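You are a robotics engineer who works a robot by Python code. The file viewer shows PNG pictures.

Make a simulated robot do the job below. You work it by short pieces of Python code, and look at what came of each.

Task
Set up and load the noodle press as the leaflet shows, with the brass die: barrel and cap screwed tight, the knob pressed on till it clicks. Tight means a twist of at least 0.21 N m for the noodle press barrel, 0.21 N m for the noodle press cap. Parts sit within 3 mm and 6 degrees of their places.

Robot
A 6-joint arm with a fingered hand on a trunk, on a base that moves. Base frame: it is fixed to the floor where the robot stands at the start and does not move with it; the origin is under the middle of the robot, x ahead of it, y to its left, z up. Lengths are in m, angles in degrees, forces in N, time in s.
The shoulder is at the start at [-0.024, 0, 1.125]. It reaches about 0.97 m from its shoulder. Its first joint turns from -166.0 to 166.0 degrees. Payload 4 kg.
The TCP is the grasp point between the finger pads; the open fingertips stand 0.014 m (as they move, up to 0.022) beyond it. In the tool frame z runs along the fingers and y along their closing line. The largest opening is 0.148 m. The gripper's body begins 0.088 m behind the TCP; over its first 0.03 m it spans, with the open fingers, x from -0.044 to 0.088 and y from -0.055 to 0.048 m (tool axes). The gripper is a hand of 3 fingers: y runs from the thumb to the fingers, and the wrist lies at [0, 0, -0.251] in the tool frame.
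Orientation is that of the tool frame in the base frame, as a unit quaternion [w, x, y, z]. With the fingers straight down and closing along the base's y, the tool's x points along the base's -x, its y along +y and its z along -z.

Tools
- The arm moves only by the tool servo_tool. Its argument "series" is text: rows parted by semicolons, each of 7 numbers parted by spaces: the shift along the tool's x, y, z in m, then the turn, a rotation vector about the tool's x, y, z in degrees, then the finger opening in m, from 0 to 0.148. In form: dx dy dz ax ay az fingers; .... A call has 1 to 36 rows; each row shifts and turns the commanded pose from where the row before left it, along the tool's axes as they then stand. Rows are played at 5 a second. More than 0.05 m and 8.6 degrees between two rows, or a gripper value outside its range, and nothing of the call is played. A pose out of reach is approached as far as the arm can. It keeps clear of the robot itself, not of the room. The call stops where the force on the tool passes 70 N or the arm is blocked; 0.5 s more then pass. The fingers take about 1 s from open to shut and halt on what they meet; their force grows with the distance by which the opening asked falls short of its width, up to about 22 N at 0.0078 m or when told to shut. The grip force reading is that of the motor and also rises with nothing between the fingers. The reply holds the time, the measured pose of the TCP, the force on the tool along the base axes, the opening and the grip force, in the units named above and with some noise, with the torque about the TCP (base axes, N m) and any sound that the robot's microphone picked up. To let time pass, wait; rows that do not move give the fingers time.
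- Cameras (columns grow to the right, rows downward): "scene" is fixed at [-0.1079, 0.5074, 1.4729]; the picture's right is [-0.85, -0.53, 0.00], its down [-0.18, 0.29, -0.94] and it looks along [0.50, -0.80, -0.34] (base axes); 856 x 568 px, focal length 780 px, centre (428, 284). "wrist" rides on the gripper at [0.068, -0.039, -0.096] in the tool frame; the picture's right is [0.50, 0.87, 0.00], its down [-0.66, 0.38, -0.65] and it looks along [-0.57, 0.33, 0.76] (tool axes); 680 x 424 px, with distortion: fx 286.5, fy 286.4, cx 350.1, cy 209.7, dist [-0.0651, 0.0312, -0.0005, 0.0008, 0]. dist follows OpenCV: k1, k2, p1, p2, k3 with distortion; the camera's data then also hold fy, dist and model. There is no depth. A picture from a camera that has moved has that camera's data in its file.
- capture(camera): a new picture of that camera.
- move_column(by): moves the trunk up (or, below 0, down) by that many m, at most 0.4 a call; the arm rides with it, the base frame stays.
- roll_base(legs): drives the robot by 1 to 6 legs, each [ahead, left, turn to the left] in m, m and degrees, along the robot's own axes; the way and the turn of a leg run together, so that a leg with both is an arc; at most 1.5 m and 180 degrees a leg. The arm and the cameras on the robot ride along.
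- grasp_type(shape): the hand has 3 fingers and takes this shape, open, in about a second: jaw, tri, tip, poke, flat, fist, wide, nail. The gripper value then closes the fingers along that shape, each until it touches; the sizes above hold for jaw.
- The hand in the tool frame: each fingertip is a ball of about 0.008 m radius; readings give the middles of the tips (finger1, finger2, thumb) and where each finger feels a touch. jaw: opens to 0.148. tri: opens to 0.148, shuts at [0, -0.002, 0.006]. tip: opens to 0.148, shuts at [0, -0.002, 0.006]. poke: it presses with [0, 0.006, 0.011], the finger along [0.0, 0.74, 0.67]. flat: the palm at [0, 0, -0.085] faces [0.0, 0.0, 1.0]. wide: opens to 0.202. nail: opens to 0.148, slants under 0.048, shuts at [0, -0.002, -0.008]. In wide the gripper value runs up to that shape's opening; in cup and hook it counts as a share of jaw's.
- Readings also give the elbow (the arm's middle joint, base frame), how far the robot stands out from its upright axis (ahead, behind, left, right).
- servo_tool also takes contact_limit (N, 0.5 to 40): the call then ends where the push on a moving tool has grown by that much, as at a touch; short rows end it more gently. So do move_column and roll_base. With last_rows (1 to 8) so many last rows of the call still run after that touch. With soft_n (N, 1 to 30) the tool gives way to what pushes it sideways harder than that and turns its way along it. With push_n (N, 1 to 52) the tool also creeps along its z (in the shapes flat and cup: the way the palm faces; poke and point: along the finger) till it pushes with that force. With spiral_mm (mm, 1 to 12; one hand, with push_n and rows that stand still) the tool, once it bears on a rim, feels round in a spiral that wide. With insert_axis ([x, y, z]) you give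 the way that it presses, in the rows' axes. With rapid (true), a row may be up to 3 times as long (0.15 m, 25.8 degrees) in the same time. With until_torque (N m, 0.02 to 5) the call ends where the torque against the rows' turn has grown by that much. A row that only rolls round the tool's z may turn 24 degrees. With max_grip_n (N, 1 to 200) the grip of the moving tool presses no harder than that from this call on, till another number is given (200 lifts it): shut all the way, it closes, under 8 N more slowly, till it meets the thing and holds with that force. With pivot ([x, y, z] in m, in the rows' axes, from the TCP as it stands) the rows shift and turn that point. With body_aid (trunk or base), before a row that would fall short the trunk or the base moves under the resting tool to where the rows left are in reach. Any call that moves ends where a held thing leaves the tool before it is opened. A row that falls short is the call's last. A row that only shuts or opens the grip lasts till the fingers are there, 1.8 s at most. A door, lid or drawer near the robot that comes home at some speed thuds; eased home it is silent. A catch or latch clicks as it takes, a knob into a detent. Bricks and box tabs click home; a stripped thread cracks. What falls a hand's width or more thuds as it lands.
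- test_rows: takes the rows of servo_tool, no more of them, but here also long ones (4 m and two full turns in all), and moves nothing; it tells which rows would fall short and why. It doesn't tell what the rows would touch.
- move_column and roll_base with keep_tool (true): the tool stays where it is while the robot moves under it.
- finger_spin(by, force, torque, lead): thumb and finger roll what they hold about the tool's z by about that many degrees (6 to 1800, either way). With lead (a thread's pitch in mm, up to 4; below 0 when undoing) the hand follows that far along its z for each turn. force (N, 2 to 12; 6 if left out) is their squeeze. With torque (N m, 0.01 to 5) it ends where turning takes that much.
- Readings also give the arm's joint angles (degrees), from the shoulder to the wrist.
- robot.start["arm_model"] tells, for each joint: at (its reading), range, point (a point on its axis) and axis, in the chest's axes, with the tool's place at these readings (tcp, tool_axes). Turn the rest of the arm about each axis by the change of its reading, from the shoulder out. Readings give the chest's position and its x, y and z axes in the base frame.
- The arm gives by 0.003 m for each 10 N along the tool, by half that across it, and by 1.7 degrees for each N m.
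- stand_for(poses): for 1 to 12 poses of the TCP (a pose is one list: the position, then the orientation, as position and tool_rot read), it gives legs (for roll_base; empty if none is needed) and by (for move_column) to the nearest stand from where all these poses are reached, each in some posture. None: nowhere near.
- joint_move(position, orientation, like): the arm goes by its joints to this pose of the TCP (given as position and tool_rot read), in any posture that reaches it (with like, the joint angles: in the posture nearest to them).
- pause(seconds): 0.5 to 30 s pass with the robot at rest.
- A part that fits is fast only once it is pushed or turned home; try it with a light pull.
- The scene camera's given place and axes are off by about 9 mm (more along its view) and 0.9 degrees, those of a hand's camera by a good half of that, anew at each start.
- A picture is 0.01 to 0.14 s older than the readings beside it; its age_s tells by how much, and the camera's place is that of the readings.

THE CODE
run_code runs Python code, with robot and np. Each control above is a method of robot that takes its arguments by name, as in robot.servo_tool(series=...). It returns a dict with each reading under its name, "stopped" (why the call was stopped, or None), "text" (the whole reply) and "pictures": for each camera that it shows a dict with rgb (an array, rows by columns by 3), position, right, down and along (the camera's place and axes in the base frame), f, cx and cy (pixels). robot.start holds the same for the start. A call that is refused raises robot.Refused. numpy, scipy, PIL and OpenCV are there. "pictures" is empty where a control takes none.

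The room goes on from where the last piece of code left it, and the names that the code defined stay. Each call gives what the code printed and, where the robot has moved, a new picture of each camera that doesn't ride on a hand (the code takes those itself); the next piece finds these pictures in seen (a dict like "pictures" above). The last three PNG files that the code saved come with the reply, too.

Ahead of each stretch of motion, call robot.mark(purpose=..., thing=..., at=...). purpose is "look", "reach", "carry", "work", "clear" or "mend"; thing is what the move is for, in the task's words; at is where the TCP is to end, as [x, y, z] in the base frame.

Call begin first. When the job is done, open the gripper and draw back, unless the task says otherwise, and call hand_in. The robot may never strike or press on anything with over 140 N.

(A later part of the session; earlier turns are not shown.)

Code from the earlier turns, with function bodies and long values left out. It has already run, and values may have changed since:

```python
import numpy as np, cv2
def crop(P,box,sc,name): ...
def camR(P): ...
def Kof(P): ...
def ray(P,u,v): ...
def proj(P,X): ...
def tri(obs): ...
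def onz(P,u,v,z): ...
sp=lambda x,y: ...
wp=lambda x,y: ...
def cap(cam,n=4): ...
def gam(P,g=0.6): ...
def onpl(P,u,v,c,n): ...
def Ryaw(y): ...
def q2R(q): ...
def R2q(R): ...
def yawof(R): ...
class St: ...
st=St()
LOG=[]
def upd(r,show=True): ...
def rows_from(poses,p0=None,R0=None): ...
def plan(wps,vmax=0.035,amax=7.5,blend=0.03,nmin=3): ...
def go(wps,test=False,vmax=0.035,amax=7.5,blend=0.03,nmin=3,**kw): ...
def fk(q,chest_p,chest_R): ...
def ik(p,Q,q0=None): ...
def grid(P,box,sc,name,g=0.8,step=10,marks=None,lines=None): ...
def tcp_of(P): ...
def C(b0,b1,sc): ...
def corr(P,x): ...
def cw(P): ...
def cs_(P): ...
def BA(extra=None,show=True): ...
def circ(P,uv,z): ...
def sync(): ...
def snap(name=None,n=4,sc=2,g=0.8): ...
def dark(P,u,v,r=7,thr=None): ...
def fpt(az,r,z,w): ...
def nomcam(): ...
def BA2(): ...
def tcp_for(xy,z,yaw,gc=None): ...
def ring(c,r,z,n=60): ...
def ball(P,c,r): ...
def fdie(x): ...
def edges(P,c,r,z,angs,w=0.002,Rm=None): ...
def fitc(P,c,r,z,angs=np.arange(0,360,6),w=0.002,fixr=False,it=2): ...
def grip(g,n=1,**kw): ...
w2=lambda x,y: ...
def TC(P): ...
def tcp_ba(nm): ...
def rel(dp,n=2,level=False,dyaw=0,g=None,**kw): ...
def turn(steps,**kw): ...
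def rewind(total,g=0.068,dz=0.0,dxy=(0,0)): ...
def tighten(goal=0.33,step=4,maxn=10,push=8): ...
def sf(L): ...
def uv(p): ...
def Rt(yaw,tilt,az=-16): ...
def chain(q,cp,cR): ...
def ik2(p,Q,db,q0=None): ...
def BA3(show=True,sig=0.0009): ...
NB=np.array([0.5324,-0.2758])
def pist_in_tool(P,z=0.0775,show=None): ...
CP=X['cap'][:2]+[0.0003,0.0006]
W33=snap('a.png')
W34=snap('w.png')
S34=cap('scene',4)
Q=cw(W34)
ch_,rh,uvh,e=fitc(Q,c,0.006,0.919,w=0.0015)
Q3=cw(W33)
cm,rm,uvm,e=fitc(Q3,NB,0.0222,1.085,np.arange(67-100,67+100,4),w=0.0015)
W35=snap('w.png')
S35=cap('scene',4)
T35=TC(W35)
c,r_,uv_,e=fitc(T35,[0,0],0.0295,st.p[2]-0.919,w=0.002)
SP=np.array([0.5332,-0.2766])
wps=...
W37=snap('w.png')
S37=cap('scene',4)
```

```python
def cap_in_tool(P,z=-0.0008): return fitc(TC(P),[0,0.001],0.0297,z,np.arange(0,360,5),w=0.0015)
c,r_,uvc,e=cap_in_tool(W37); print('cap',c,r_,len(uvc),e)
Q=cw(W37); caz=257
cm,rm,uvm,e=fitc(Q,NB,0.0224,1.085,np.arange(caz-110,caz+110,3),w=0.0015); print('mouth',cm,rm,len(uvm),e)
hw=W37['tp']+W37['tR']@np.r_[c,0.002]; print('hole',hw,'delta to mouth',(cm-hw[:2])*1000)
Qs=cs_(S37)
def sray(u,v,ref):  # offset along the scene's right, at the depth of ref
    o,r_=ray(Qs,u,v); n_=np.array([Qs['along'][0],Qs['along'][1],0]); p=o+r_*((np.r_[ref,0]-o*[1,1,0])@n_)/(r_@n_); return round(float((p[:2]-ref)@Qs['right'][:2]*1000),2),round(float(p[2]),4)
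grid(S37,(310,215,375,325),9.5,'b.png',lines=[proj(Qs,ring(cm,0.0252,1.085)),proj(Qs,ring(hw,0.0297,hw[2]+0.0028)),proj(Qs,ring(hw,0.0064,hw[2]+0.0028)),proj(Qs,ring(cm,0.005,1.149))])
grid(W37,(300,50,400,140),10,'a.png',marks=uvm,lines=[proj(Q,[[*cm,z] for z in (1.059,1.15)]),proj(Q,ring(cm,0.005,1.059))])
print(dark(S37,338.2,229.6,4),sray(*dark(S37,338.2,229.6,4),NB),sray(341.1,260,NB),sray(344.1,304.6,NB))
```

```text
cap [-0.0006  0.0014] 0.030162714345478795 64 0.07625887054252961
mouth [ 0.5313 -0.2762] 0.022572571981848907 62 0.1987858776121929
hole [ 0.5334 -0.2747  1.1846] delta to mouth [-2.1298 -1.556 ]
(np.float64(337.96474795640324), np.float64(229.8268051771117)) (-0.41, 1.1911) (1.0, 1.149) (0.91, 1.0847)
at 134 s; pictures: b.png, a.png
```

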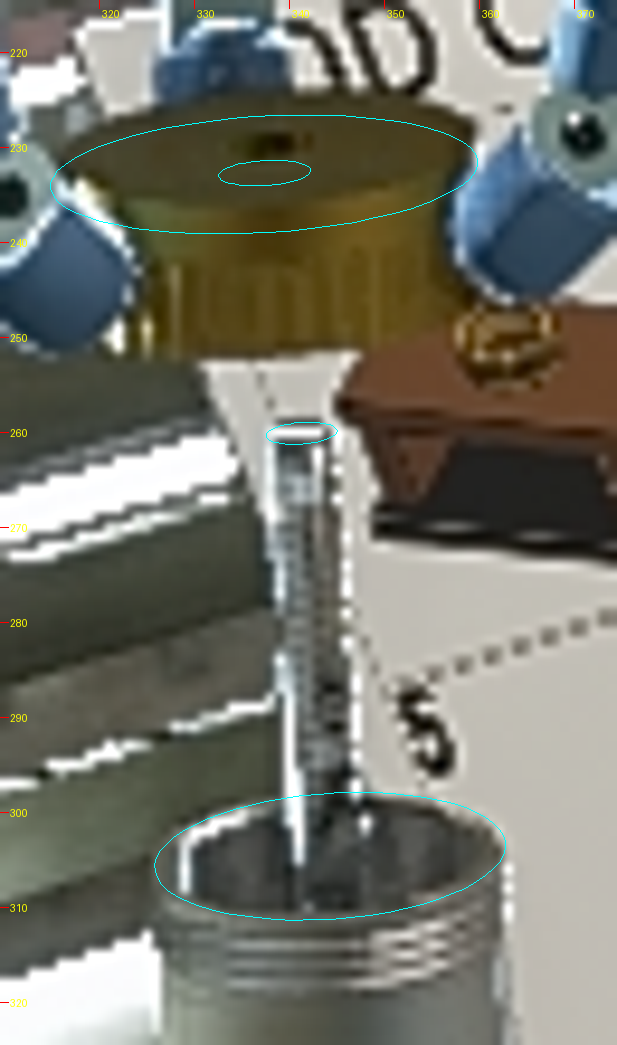

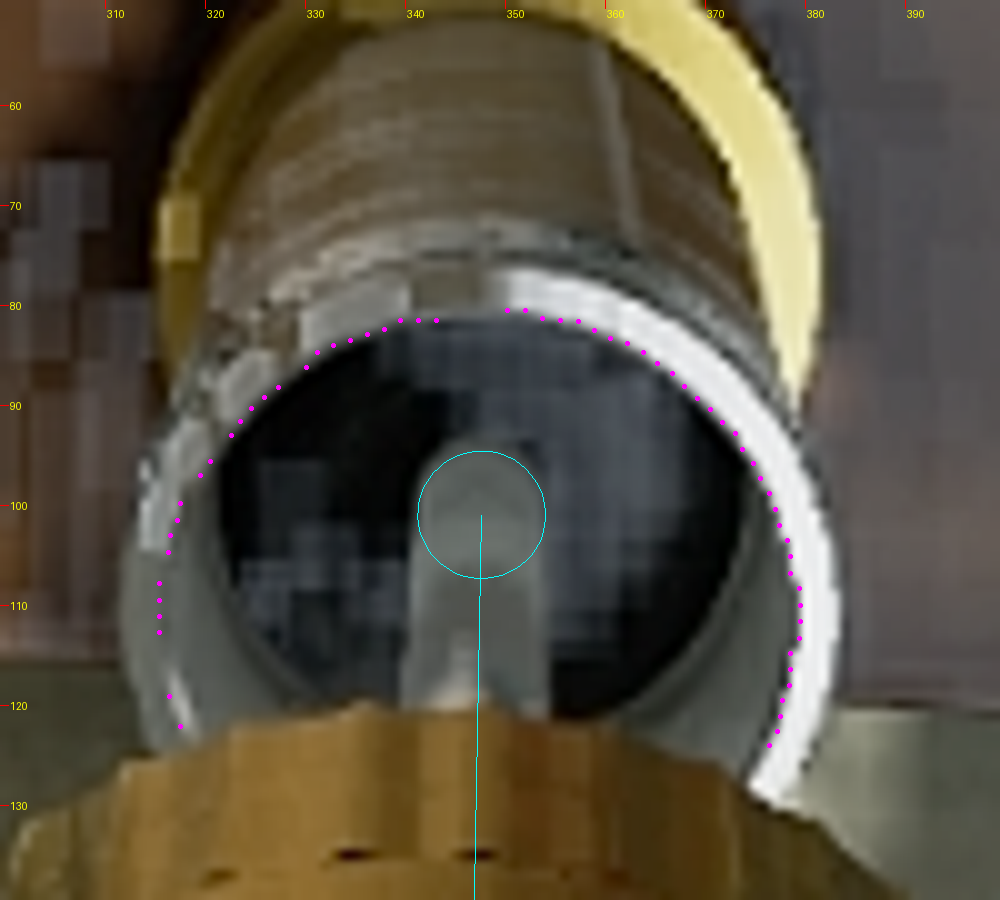

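```python
P=rel([-0.0018,-0.0007,-0.012],2,level=True); P+=[(P[-1][0]+[0,0,-0.0075*i],P[-1][1],st.g) for i in (1,2)]
r=upd(robot.servo_tool(series=rows_from(P)))
W38=snap('w.png'); S38=cap('scene',4)
c,r_,uvc,e=cap_in_tool(W38,-0.0015); print('cap',c,r_,len(uvc),e)
Q=cw(W38); cm,rm,uvm,e=fitc(Q,NB,0.0224,1.085,np.arange(caz-70,caz+70,3),w=0.0015,fixr=True); print('mouth',cm,rm,len(uvm),e)
hw=W38['tp']+W38['tR']@np.r_[c,0.002]; print('hole',hw,'delta to mouth',(cm-hw[:2])*1000)
grid(S38,(310,230,375,325),10,'b.png'); h=dark(S38,339.8,247.5,4); print(h,sray(*h,NB))
```

```text
time: 135.3 | position: [0.5332, -0.2771, 1.1621] | contact_force: [0.3, -0.7, -2.2] | torque: [0.03, -0.01, 0.0] | width: 0.0545 | gripper_force: 16.1 | fingertips: [[0.0302, 0.0177, 0.0049], [-0.0297, 0.017, 0.0054], [0.0002, -0.0336, 0.0049]] | touch: [[0.0246, 0.0157, 0.0052], [-0.0257, 0.0149, 0.0059], [-0.0001, -0.0285, 0.0049]] | joint angles: [26.4, 13.2, 0.0, 84.9, 3.6, 75.3, -163.9] | joints allow a turn about the tool's z of: [330.0, 0.0] | robot x, y, heading: [0.0944, -0.0712, 0.3] | chest position: [0.0397, -0.0705, 1.1283] | stops so far: 1
   yaw 46.77 tilt [0.0597 0.1506] stopped: None
tcp [ 0.5321 -0.2785  1.1608] yaw 46.74 [-0.101   0.2066]
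cap [-0.0003  0.0016] 0.029842774890026406 62 0.10639646393162741
mouth [ 0.5311 -0.2773] 0.0224 40 0.09734564775788768
hole [ 0.5311 -0.2772  1.1589] delta to mouth [-0.0028 -0.0633]
(np.float64(340.54846136567835), np.float64(249.06721698113208)) (1.26, 1.1644)
at 135 s; pictures: scene, w.png, b.png
```

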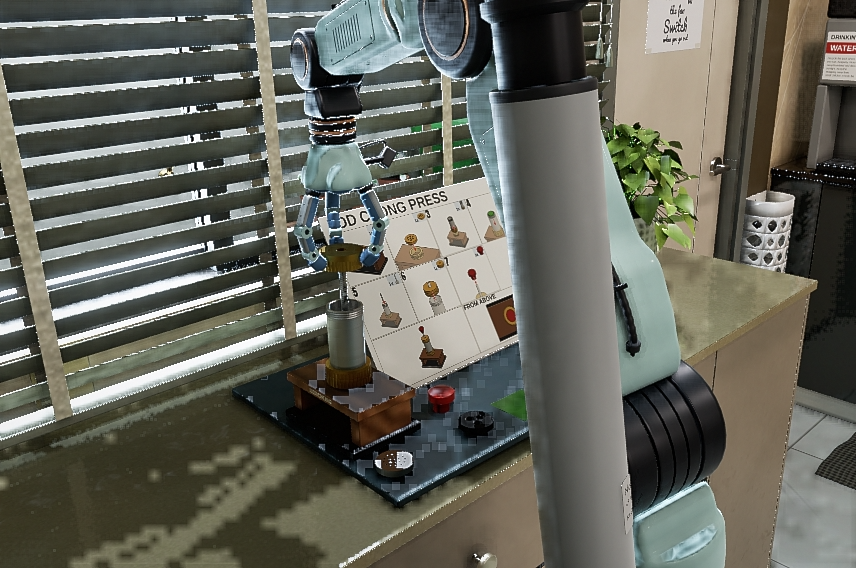

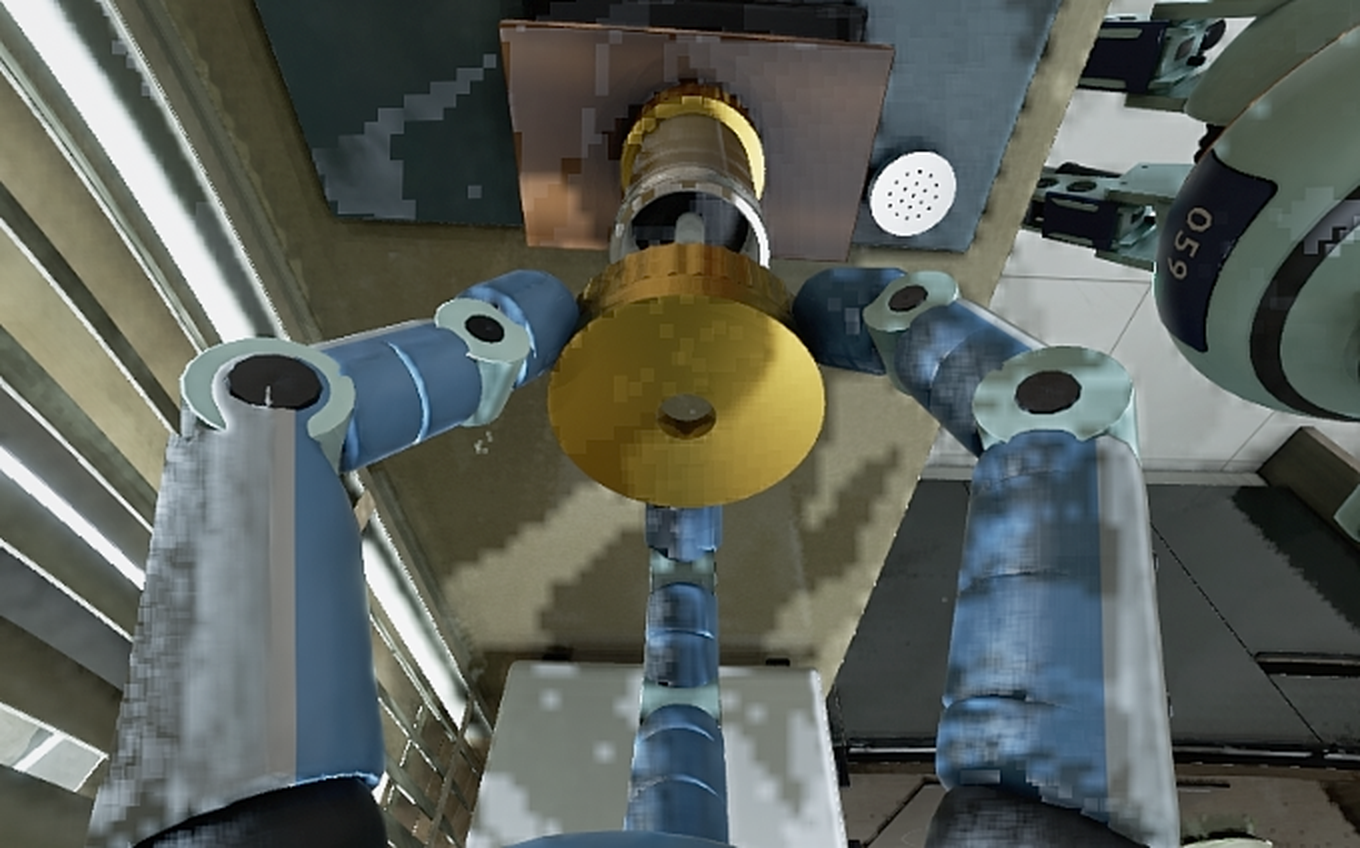

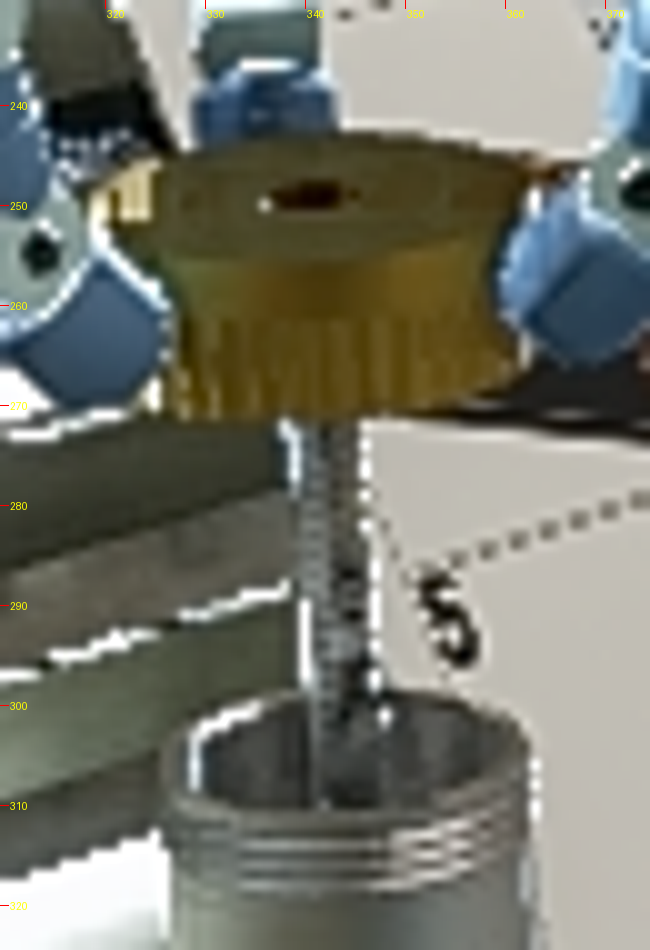

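```python
P=[(st.p+[0,0,-0.005*i],st.R,st.g) for i in range(1,11)]
r=upd(robot.servo_tool(series=rows_from(P),contact_limit=3))
W39=snap('w.png'); S39=cap('scene',4)
c,r_,uvc,e=cap_in_tool(W39,-0.0015); print('cap',c,r_,len(uvc),e)
Q=cw(W39); cc,rc,uvm,e=fitc(Q,NB,0.0314,0.998,np.arange(caz-60,caz+60,3),w=0.002,fixr=True); print('collar',cc,rc,len(uvm),e)
hw=W39['tp']+W39['tR']@np.r_[c,0.02]; print('cap bottom',hw,'delta to collar',(cc-hw[:2])*1000)
for P_ in (W37,W38):
    print(fitc(cw(P_),NB,0.0314,0.998,np.arange(caz-60,caz+60,3),w=0.002,fixr=True)[0])
grid(S39,(310,255,375,330),13,'b.png')
```

```text
time: 137.8 | position: [0.5327, -0.277, 1.111] | contact_force: [0.1, -0.5, -2.2] | torque: [-0.02, -0.01, 0.03] | width: 0.0543 | gripper_force: 15.9 | fingertips: [[0.0302, 0.0177, 0.0049], [-0.0297, 0.017, 0.0054], [0.0002, -0.0336, 0.0049]] | touch: [[0.0258, 0.0149, 0.0045], [-0.0248, 0.0167, 0.0063], [-0.0002, -0.0278, 0.0054]] | joint angles: [26.0, 14.9, 0.0, 90.8, 3.7, 67.7, -164.0] | joints allow a turn about the tool's z of: [330.0, 0.0] | robot x, y, heading: [0.0944, -0.0712, 0.3] | chest position: [0.0397, -0.0705, 1.1283] | stops so far: 1
   yaw 46.77 tilt [0.0597 0.1506] stopped: None
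tcp [ 0.5317 -0.2764  1.1097] yaw 46.91 [-0.1961  0.1677]
cap [-0.0002  0.0015] 0.02985104231005343 69 0.078266431383988
collar [ 0.531  -0.2756] 0.0314 35 0.09962348497383547
cap bottom [ 0.5307 -0.2752  1.0897] delta to collar [ 0.3062 -0.4612]
[ 0.5311 -0.276 ]
[ 0.5314 -0.2772]
at 138 s; pictures: scene, w.png, b.png
```

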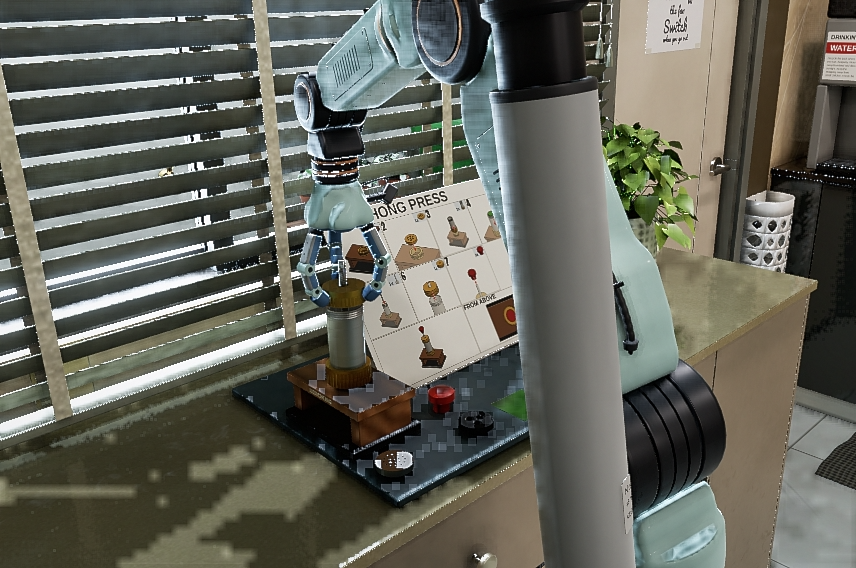

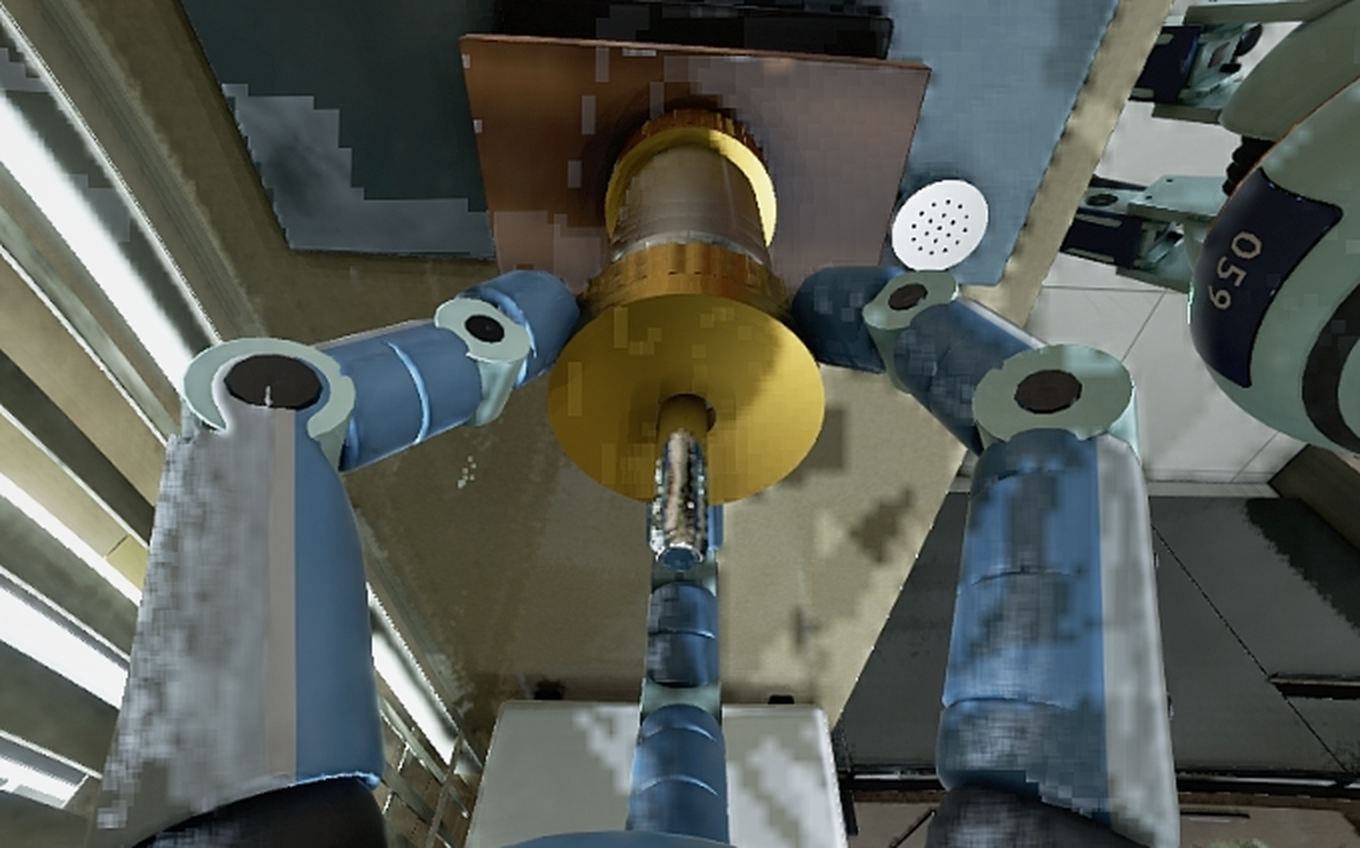

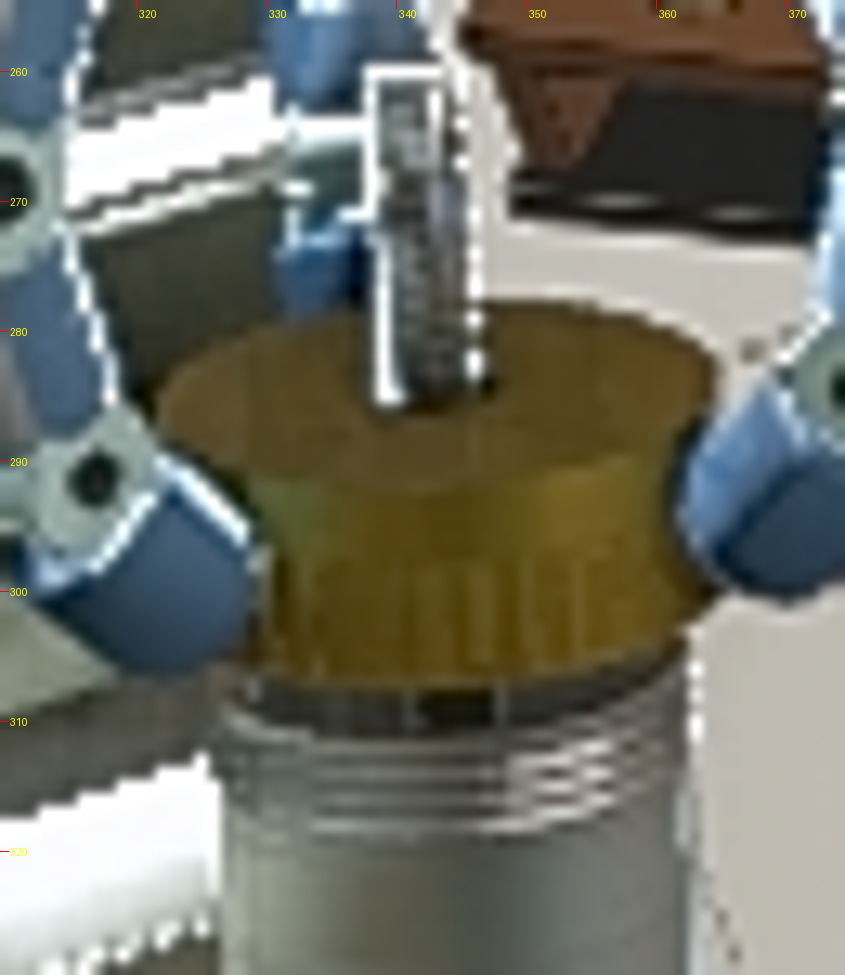

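```python
P=[(st.p+[0.0003,-0.0003,-0.003*i],st.R,st.g) for i in range(1,8)]
r=upd(robot.servo_tool(series=rows_from(P),contact_limit=5))
W40=snap('w.png'); S40=cap('scene',4)
Qs=cs_(S40); grid(S40,(310,270,380,330),15,'b.png',lines=[proj(Qs,ring([0.5316,-0.2764],0.0297,1.085))])
```

```text
time: 139.6 | position: [0.5337, -0.2762, 1.0989] | contact_force: [0.7, 0.8, -1.0] | torque: [0.01, 0.05, -0.01] | width: 0.0545 | gripper_force: 16.2 | fingertips: [[0.0299, 0.0172, 0.0054], [-0.0289, 0.0178, 0.0046], [0.0002, -0.0336, 0.0049]] | touch: [[0.0262, 0.0145, 0.0055], [-0.0246, 0.0161, 0.0045], [0.0002, -0.0276, 0.0049]] | joint angles: [25.8, 15.5, 0.0, 91.9, 3.7, 66.0, -163.8] | joints allow a turn about the tool's z of: [330.0, 0.0] | robot x, y, heading: [0.0944, -0.0712, 0.3] | chest position: [0.0396, -0.0704, 1.1282] | stops so far: 1 | stopped in row 7: the force on the tool changed by as much as was asked; the commanded pose now lies on the row's line, as far along as the tool got
   yaw 46.77 tilt [0.0597 0.1506] stopped: stopped in row 7: the force on the tool changed by as much as was asked; the commanded pose now lies on the row's line, as far along as the tool got
tcp [ 0.5331 -0.2767  1.0976] yaw 46.79 [-0.106   0.0763]
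at 140 s; pictures: scene, w.png, b.png
```

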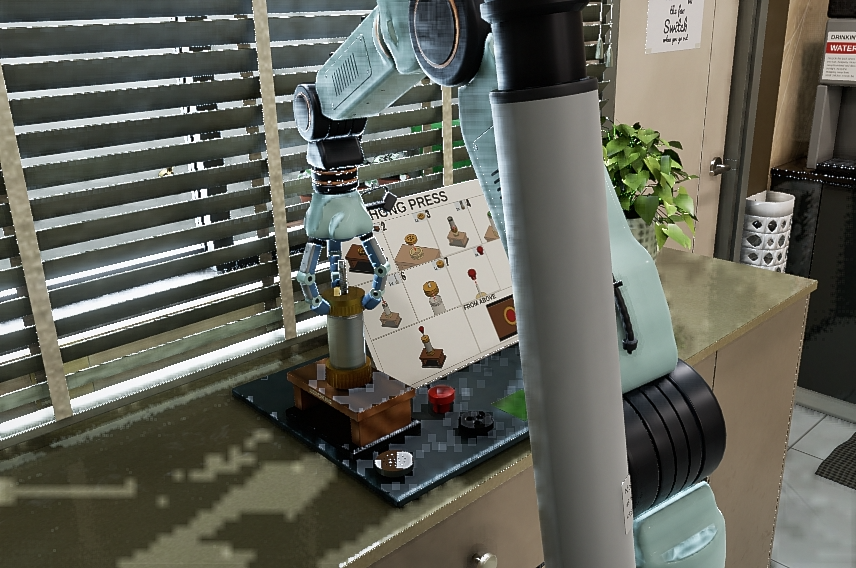

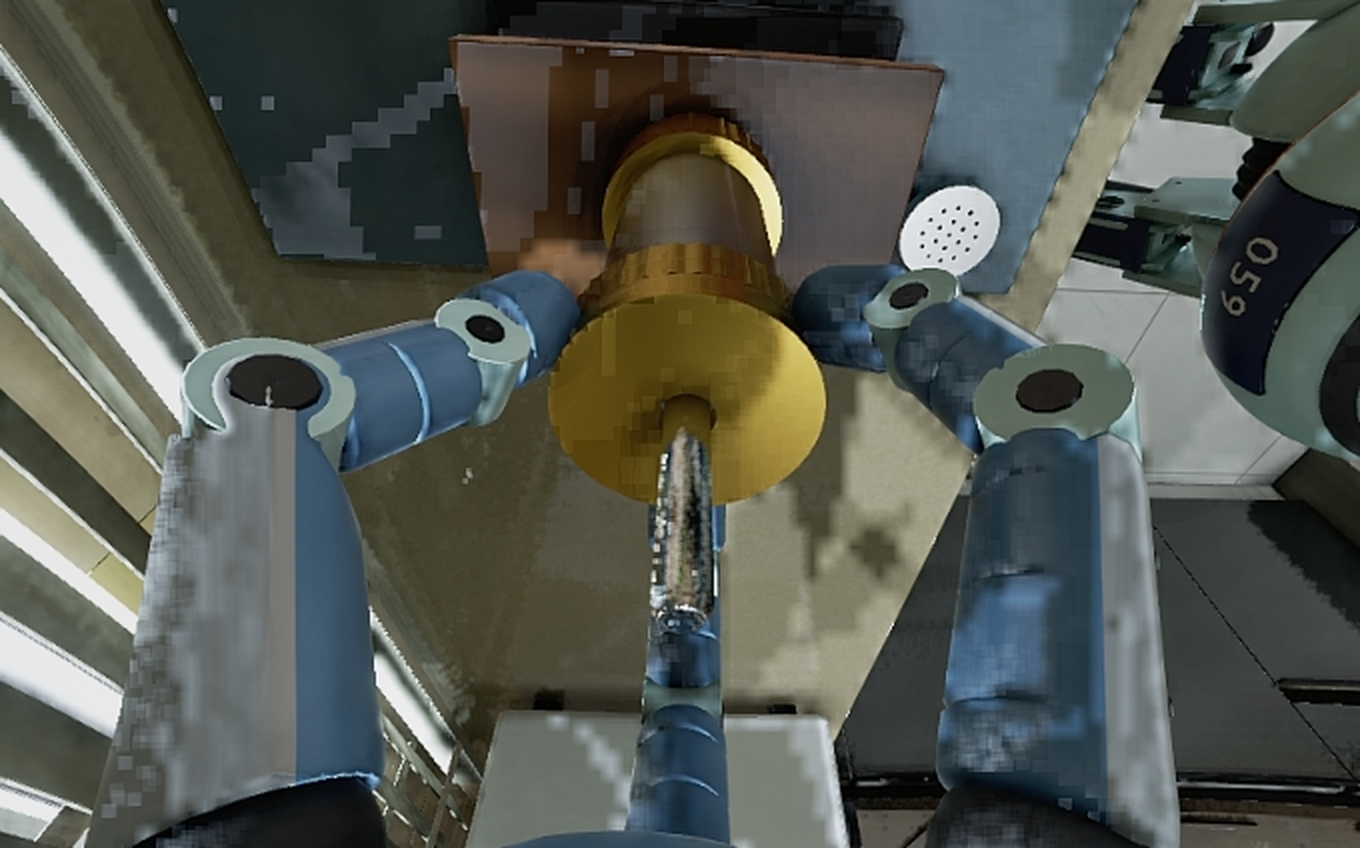

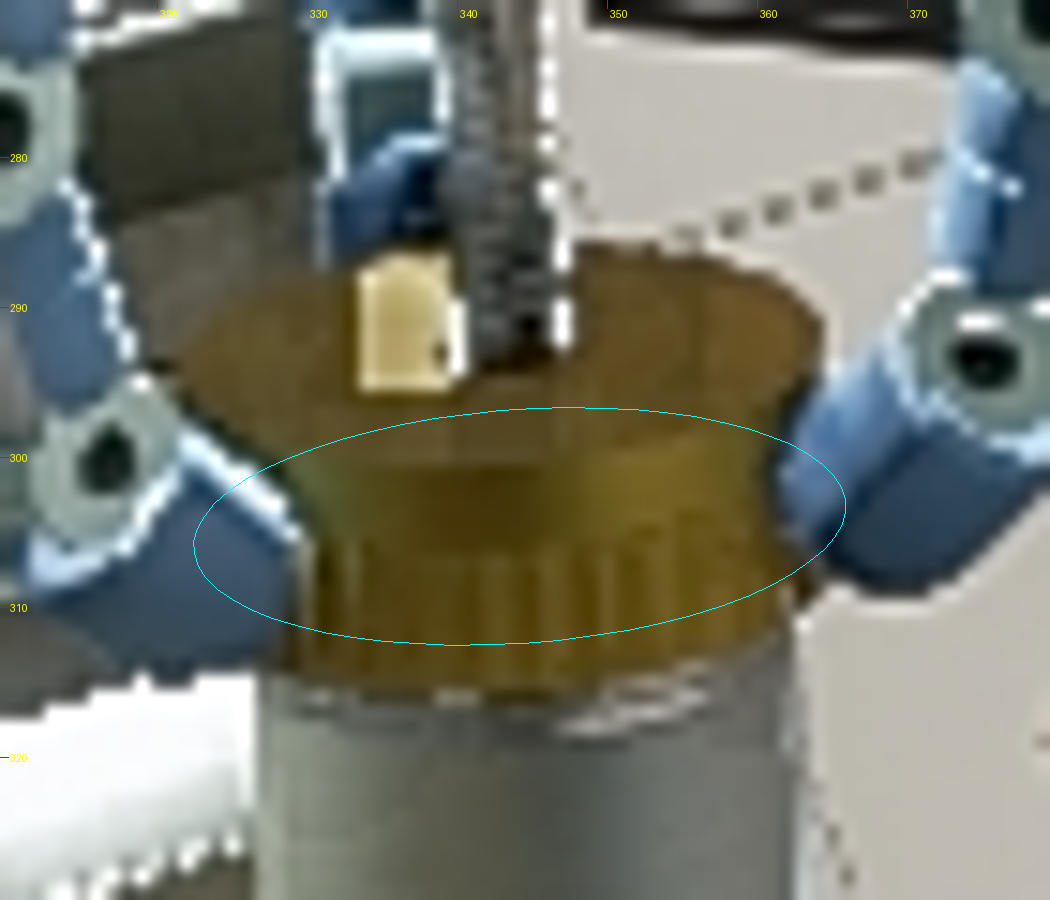

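```python
robot.mark(purpose='work',thing='noodle press cap',at=[0.533,-0.276,1.09])
def circum(t):
    p=np.array(t)[:,:2]; A=np.c_[2*p,np.ones(3)]; return np.linalg.solve(A,(p**2).sum(1))[:2]
print([circum(l['touch']) for l in LOG[-4:]])
st.yaw=46.8
r=turn([5]+[8.4]*19,push_n=5,until_torque=0.12,pivot=[0.0001,0.001,0])
W41=snap('w.png'); S41=cap('scene',4); print(circum(r['touch']))
Qs=cs_(S41); grid(S41,(310,270,380,330),15,'b.png',lines=[proj(Qs,ring([0.5316,-0.2764],0.0297,1.085))])
```

```text
[array([0.0006, 0.0005]), array([-0.0003,  0.0006]), array([-0.    ,  0.0014]), array([0.0004, 0.0014])]
time: 144.0 | position: [0.5315, -0.2761, 1.0959] | contact_force: [-1.8, -1.4, 2.3] | torque: [-0.03, -0.03, 0.05] | width: 0.0545 | gripper_force: 15.9 | fingertips: [[0.0301, 0.0185, 0.0047], [-0.0295, 0.0162, 0.0051], [0.0002, -0.0336, 0.0049]] | touch: [[0.0255, 0.0168, 0.0055], [-0.0248, 0.0157, 0.0053], [-0.0002, -0.0285, 0.0049]] | joint angles: [25.9, 15.2, 0.0, 92.7, 3.9, 65.3, 0.4] | joints allow a turn about the tool's z of: [170.0, -170.0] | robot x, y, heading: [0.0944, -0.0712, 0.3] | chest position: [0.0393, -0.0706, 1.1283] | stops so far: 1
   yaw -117.58 tilt [0.0386 0.1574] stopped: None
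turned 164.20000000000002
tcp [ 0.5316 -0.2758  1.0966] yaw -117.61 [0.1388 0.3059]
[0.0007 0.0009]
at 144 s; pictures: scene, w.png, b.png
```

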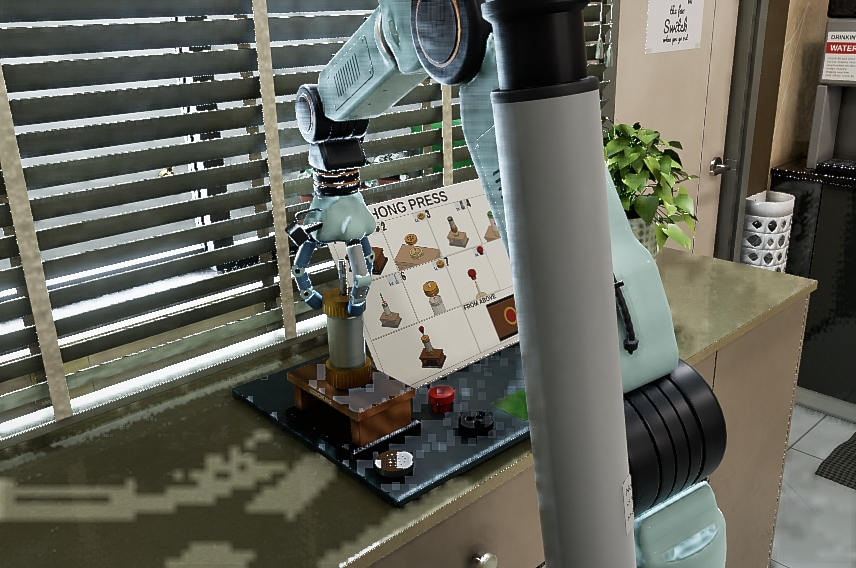

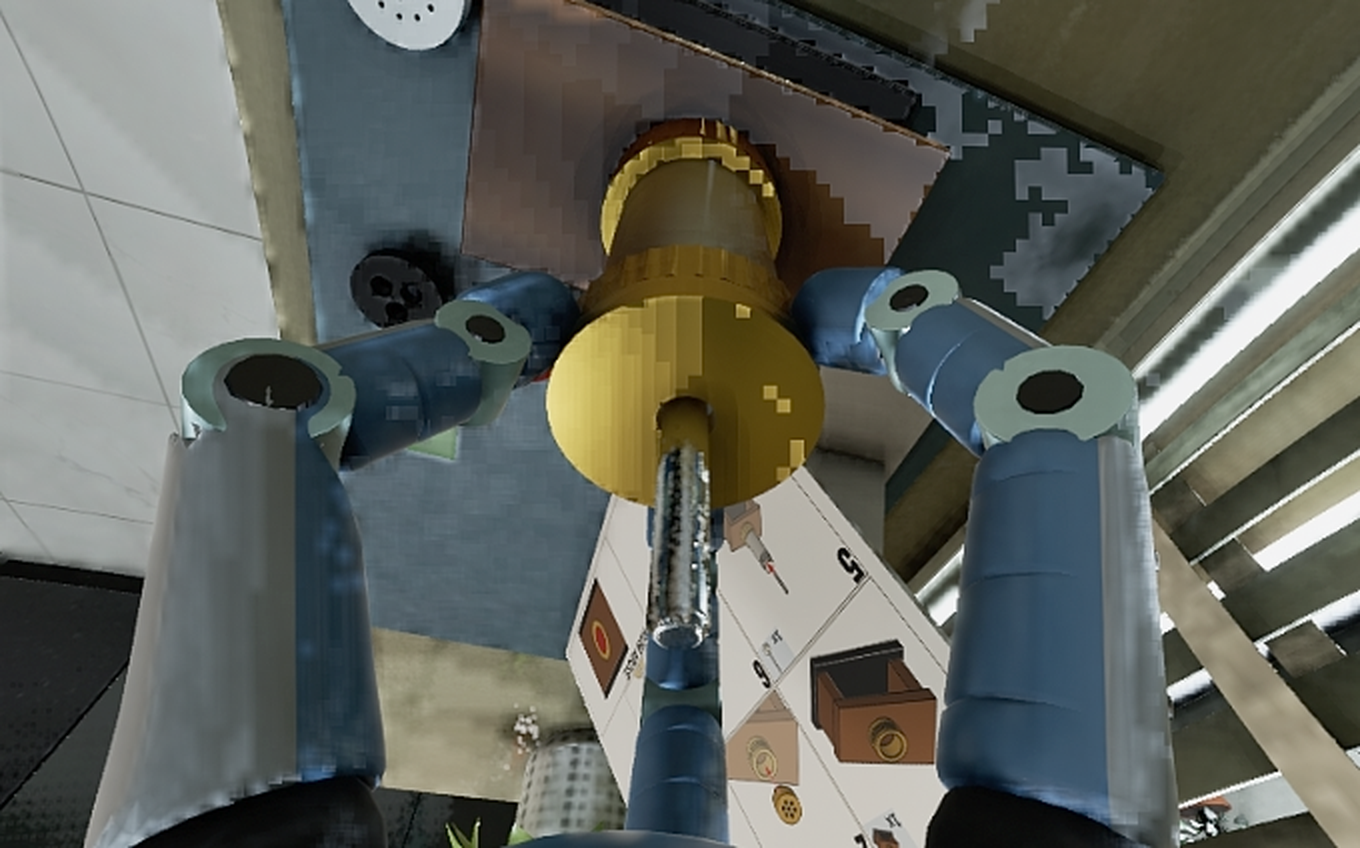

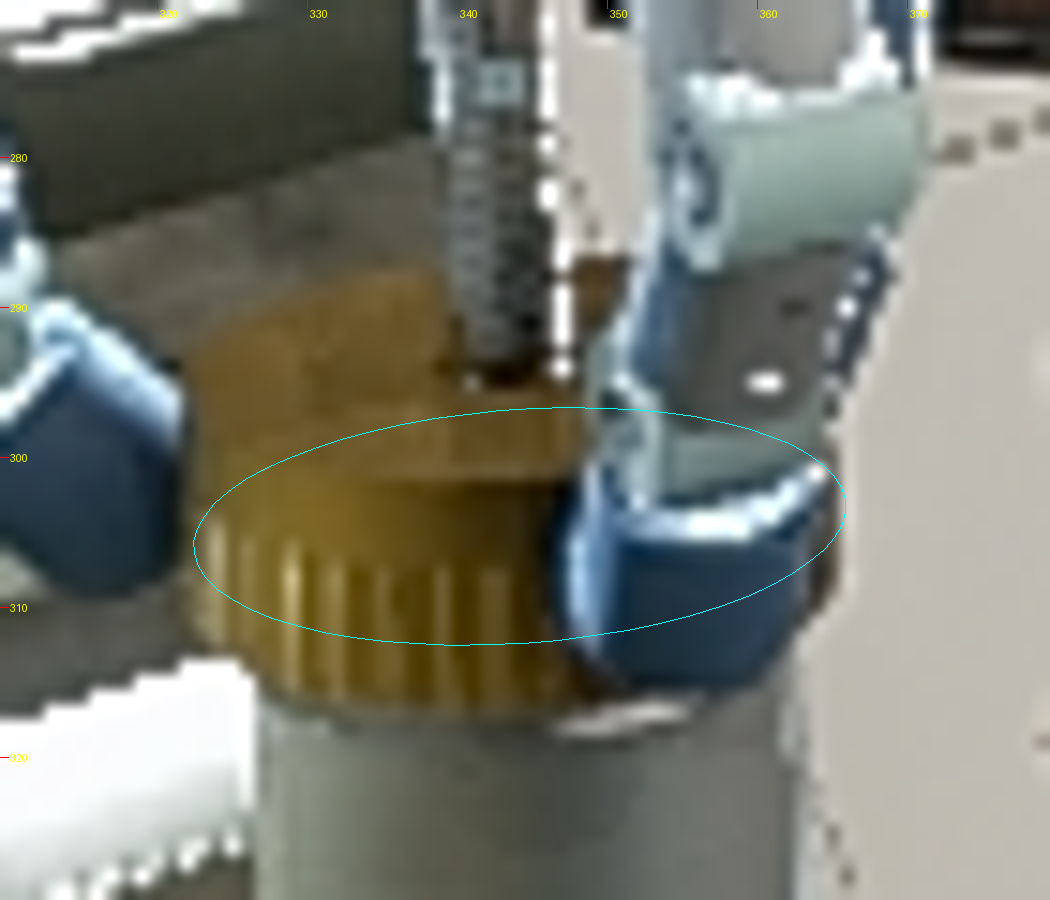

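```python
r=turn([8.3]*20,push_n=6,until_torque=0.12,pivot=[0.0002,0.001,0])
W42=snap(); S42=cap('scene',4); print(circum(r['touch']))
Qs=cs_(S42); grid(S42,(310,270,380,330),15,'b.png',lines=[proj(Qs,ring([0.5316,-0.2764],0.0297,1.085))])
```

```text
time: 148.4 | position: [0.5341, -0.2769, 1.0956] | contact_force: [0.5, -0.1, 3.2] | torque: [-0.04, 0.02, 0.03] | width: 0.0542 | gripper_force: 16.0 | fingertips: [[0.0301, 0.0185, 0.0047], [-0.0286, 0.0182, 0.005], [0.0002, -0.0336, 0.0049]] | touch: [[0.0258, 0.0164, 0.0053], [-0.0233, 0.0163, 0.0047], [-0.0005, -0.0279, 0.005]] | joint angles: [25.6, 15.5, 0.0, 92.5, 3.6, 65.0, 166.7] | joints allow a turn about the tool's z of: [0.0, -330.0] | robot x, y, heading: [0.0944, -0.0712, 0.3] | chest position: [0.0395, -0.0704, 1.1283] | stops so far: 1
   yaw 76.51 tilt [ 0.142 -0.18 ] stopped: None
turned 166.29999999999998
tcp [ 0.5336 -0.275   1.0961] yaw 76.41 [ 0.0708 -0.0964]
[0.0013 0.001 ]
at 148 s; pictures: scene, b.png
```

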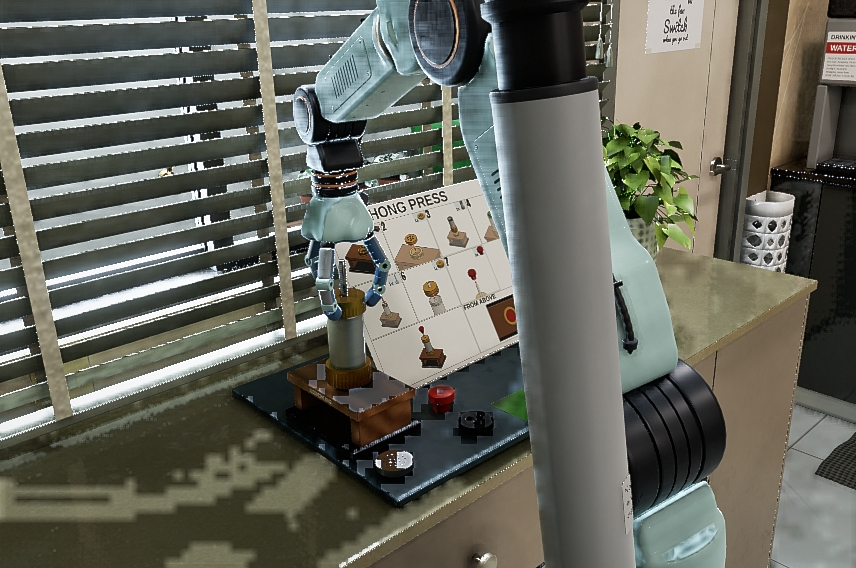

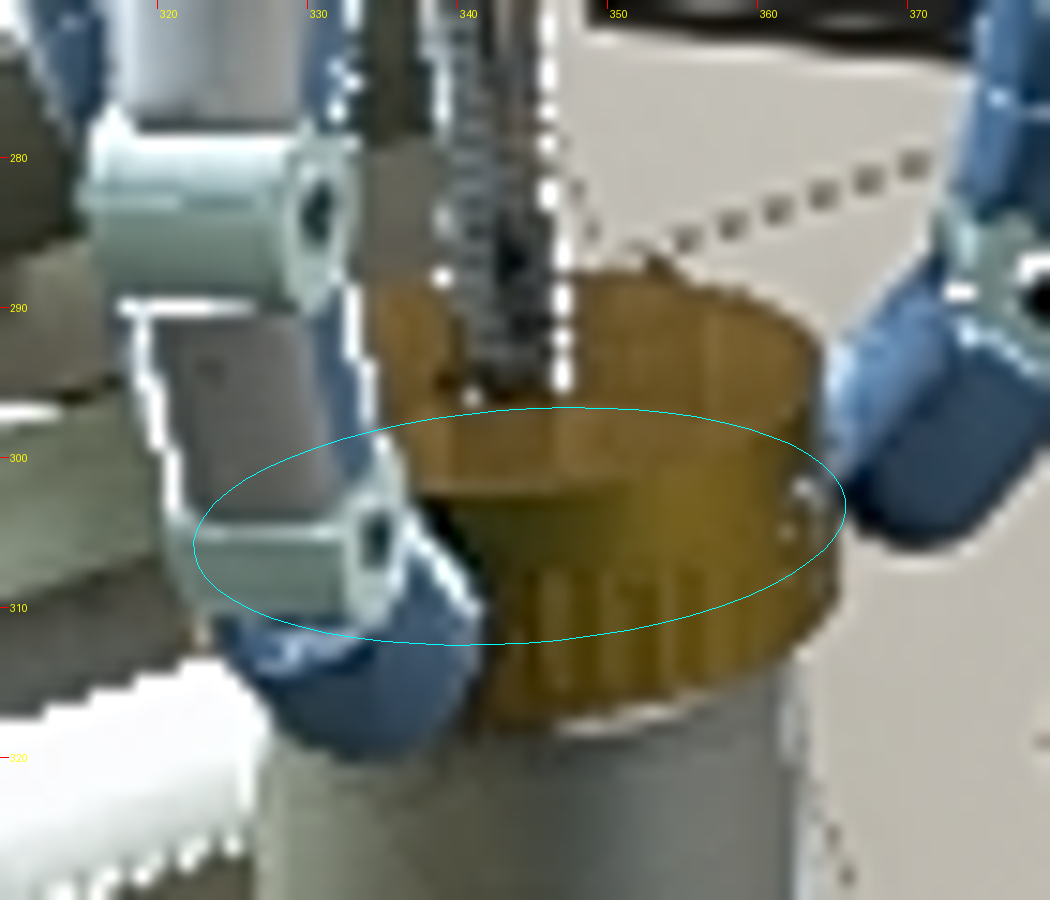

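```python
def stroke(dxy=(0,0),dz=0.0018):
    rewind(300,g=0.078,dz=dz,dxy=dxy)
    r=grip(0.045,2,max_grip_n=16)
    P=snap(); c,r_,uvc,e=cap_in_tool(P,-0.002); ct=circum(r['touch']); print('cap',c,r_,'touch',ct)
    pv=np.clip(0.5*(c+ct),-0.0015,0.0015)
    r=turn([5]+[8.4]*35,push_n=7,until_torque=0.12,pivot=[float(pv[0]),float(pv[1]),0])
    S_=cap('scene',4); grid(S_,(310,270,380,330),15,'b.png',lines=[proj(cs_(S_),ring([0.5316,-0.2764],0.0297,1.085))])
    return r
r=stroke(dxy=(-0.001,0))
W43=snap('w.png')
```

```text
time: 152.7 | position: [0.5334, -0.2755, 1.0948] | contact_force: [-1.0, 0.2, -0.4] | torque: [-0.01, 0.0, 0.0] | width: 0.0774 | gripper_force: 0.0 | fingertips: [[0.041, 0.0233, 0.0054], [-0.0403, 0.0227, 0.0058], [0.0001, -0.0471, 0.0068]] | joint angles: [25.9, 15.3, 0.0, 92.7, 4.0, 65.1, -133.9] | joints allow a turn about the tool's z of: [300.0, -30.0] | robot x, y, heading: [0.0944, -0.0712, 0.3] | chest position: [0.0395, -0.0703, 1.1283] | stops so far: 1
   yaw 16.55 tilt [0.1937 0.2597] stopped: None
time: 153.9 | position: [0.5327, -0.2764, 1.0962] | contact_force: [0.6, -0.7, 0.1] | mean force: [-0.21, -0.22, 0.04] | torque: [-0.01, 0.0, -0.01] | width: 0.0547 | gripper_force: 16.5 | fingertips: [[0.0297, 0.0169, 0.0049], [-0.03, 0.0173, 0.0047], [0.0002, -0.0346, 0.005]] | touch: [[0.0251, 0.0139, 0.0044], [-0.025, 0.0139, 0.0054], [-0.0014, -0.029, 0.005]] | joint angles: [25.9, 15.4, 0.0, 92.8, 4.0, 65.0, -133.6] | joints allow a turn about the tool's z of: [300.0, -30.0] | robot x, y, heading: [0.0944, -0.0712, 0.3] | chest position: [0.0397, -0.0706, 1.1283] | stops so far: 1
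   yaw 16.21 tilt [0.065  0.3565] stopped: None
tcp [ 0.5318 -0.2772  1.0956] yaw 16.33 [0.0822 0.167 ]
cap [-0.0017  0.0012] 0.030152808707863063 touch [ 0.0001 -0.0003]
time: 161.5 | position: [0.533, -0.2764, 1.091] | contact_force: [-3.2, -1.9, 4.8] | torque: [0.02, 0.02, 0.02] | width: 0.0559 | gripper_force: 15.6 | fingertips: [[0.0286, 0.0165, 0.0055], [-0.03, 0.0173, 0.0047], [0.0002, -0.0346, 0.005]] | touch: [[0.0254, 0.0145, 0.0044], [-0.0251, 0.0139, 0.005], [-0.0009, -0.0289, 0.0054]] | joint angles: [25.9, 15.5, 0.0, 93.2, 4.0, 64.2, 164.9] | joints allow a turn about the tool's z of: [0.0, -330.0] | robot x, y, heading: [0.0944, -0.0712, 0.3] | chest position: [0.0391, -0.0705, 1.1283] | stops so far: 1
   yaw 77.82 tilt [0.3395 0.1268] stopped: None
turned 298.5
tcp [ 0.5325 -0.2766  1.0902] yaw 77.79 [0.4465 0.0624]
at 162 s; pictures: scene, b.png, w.png
```

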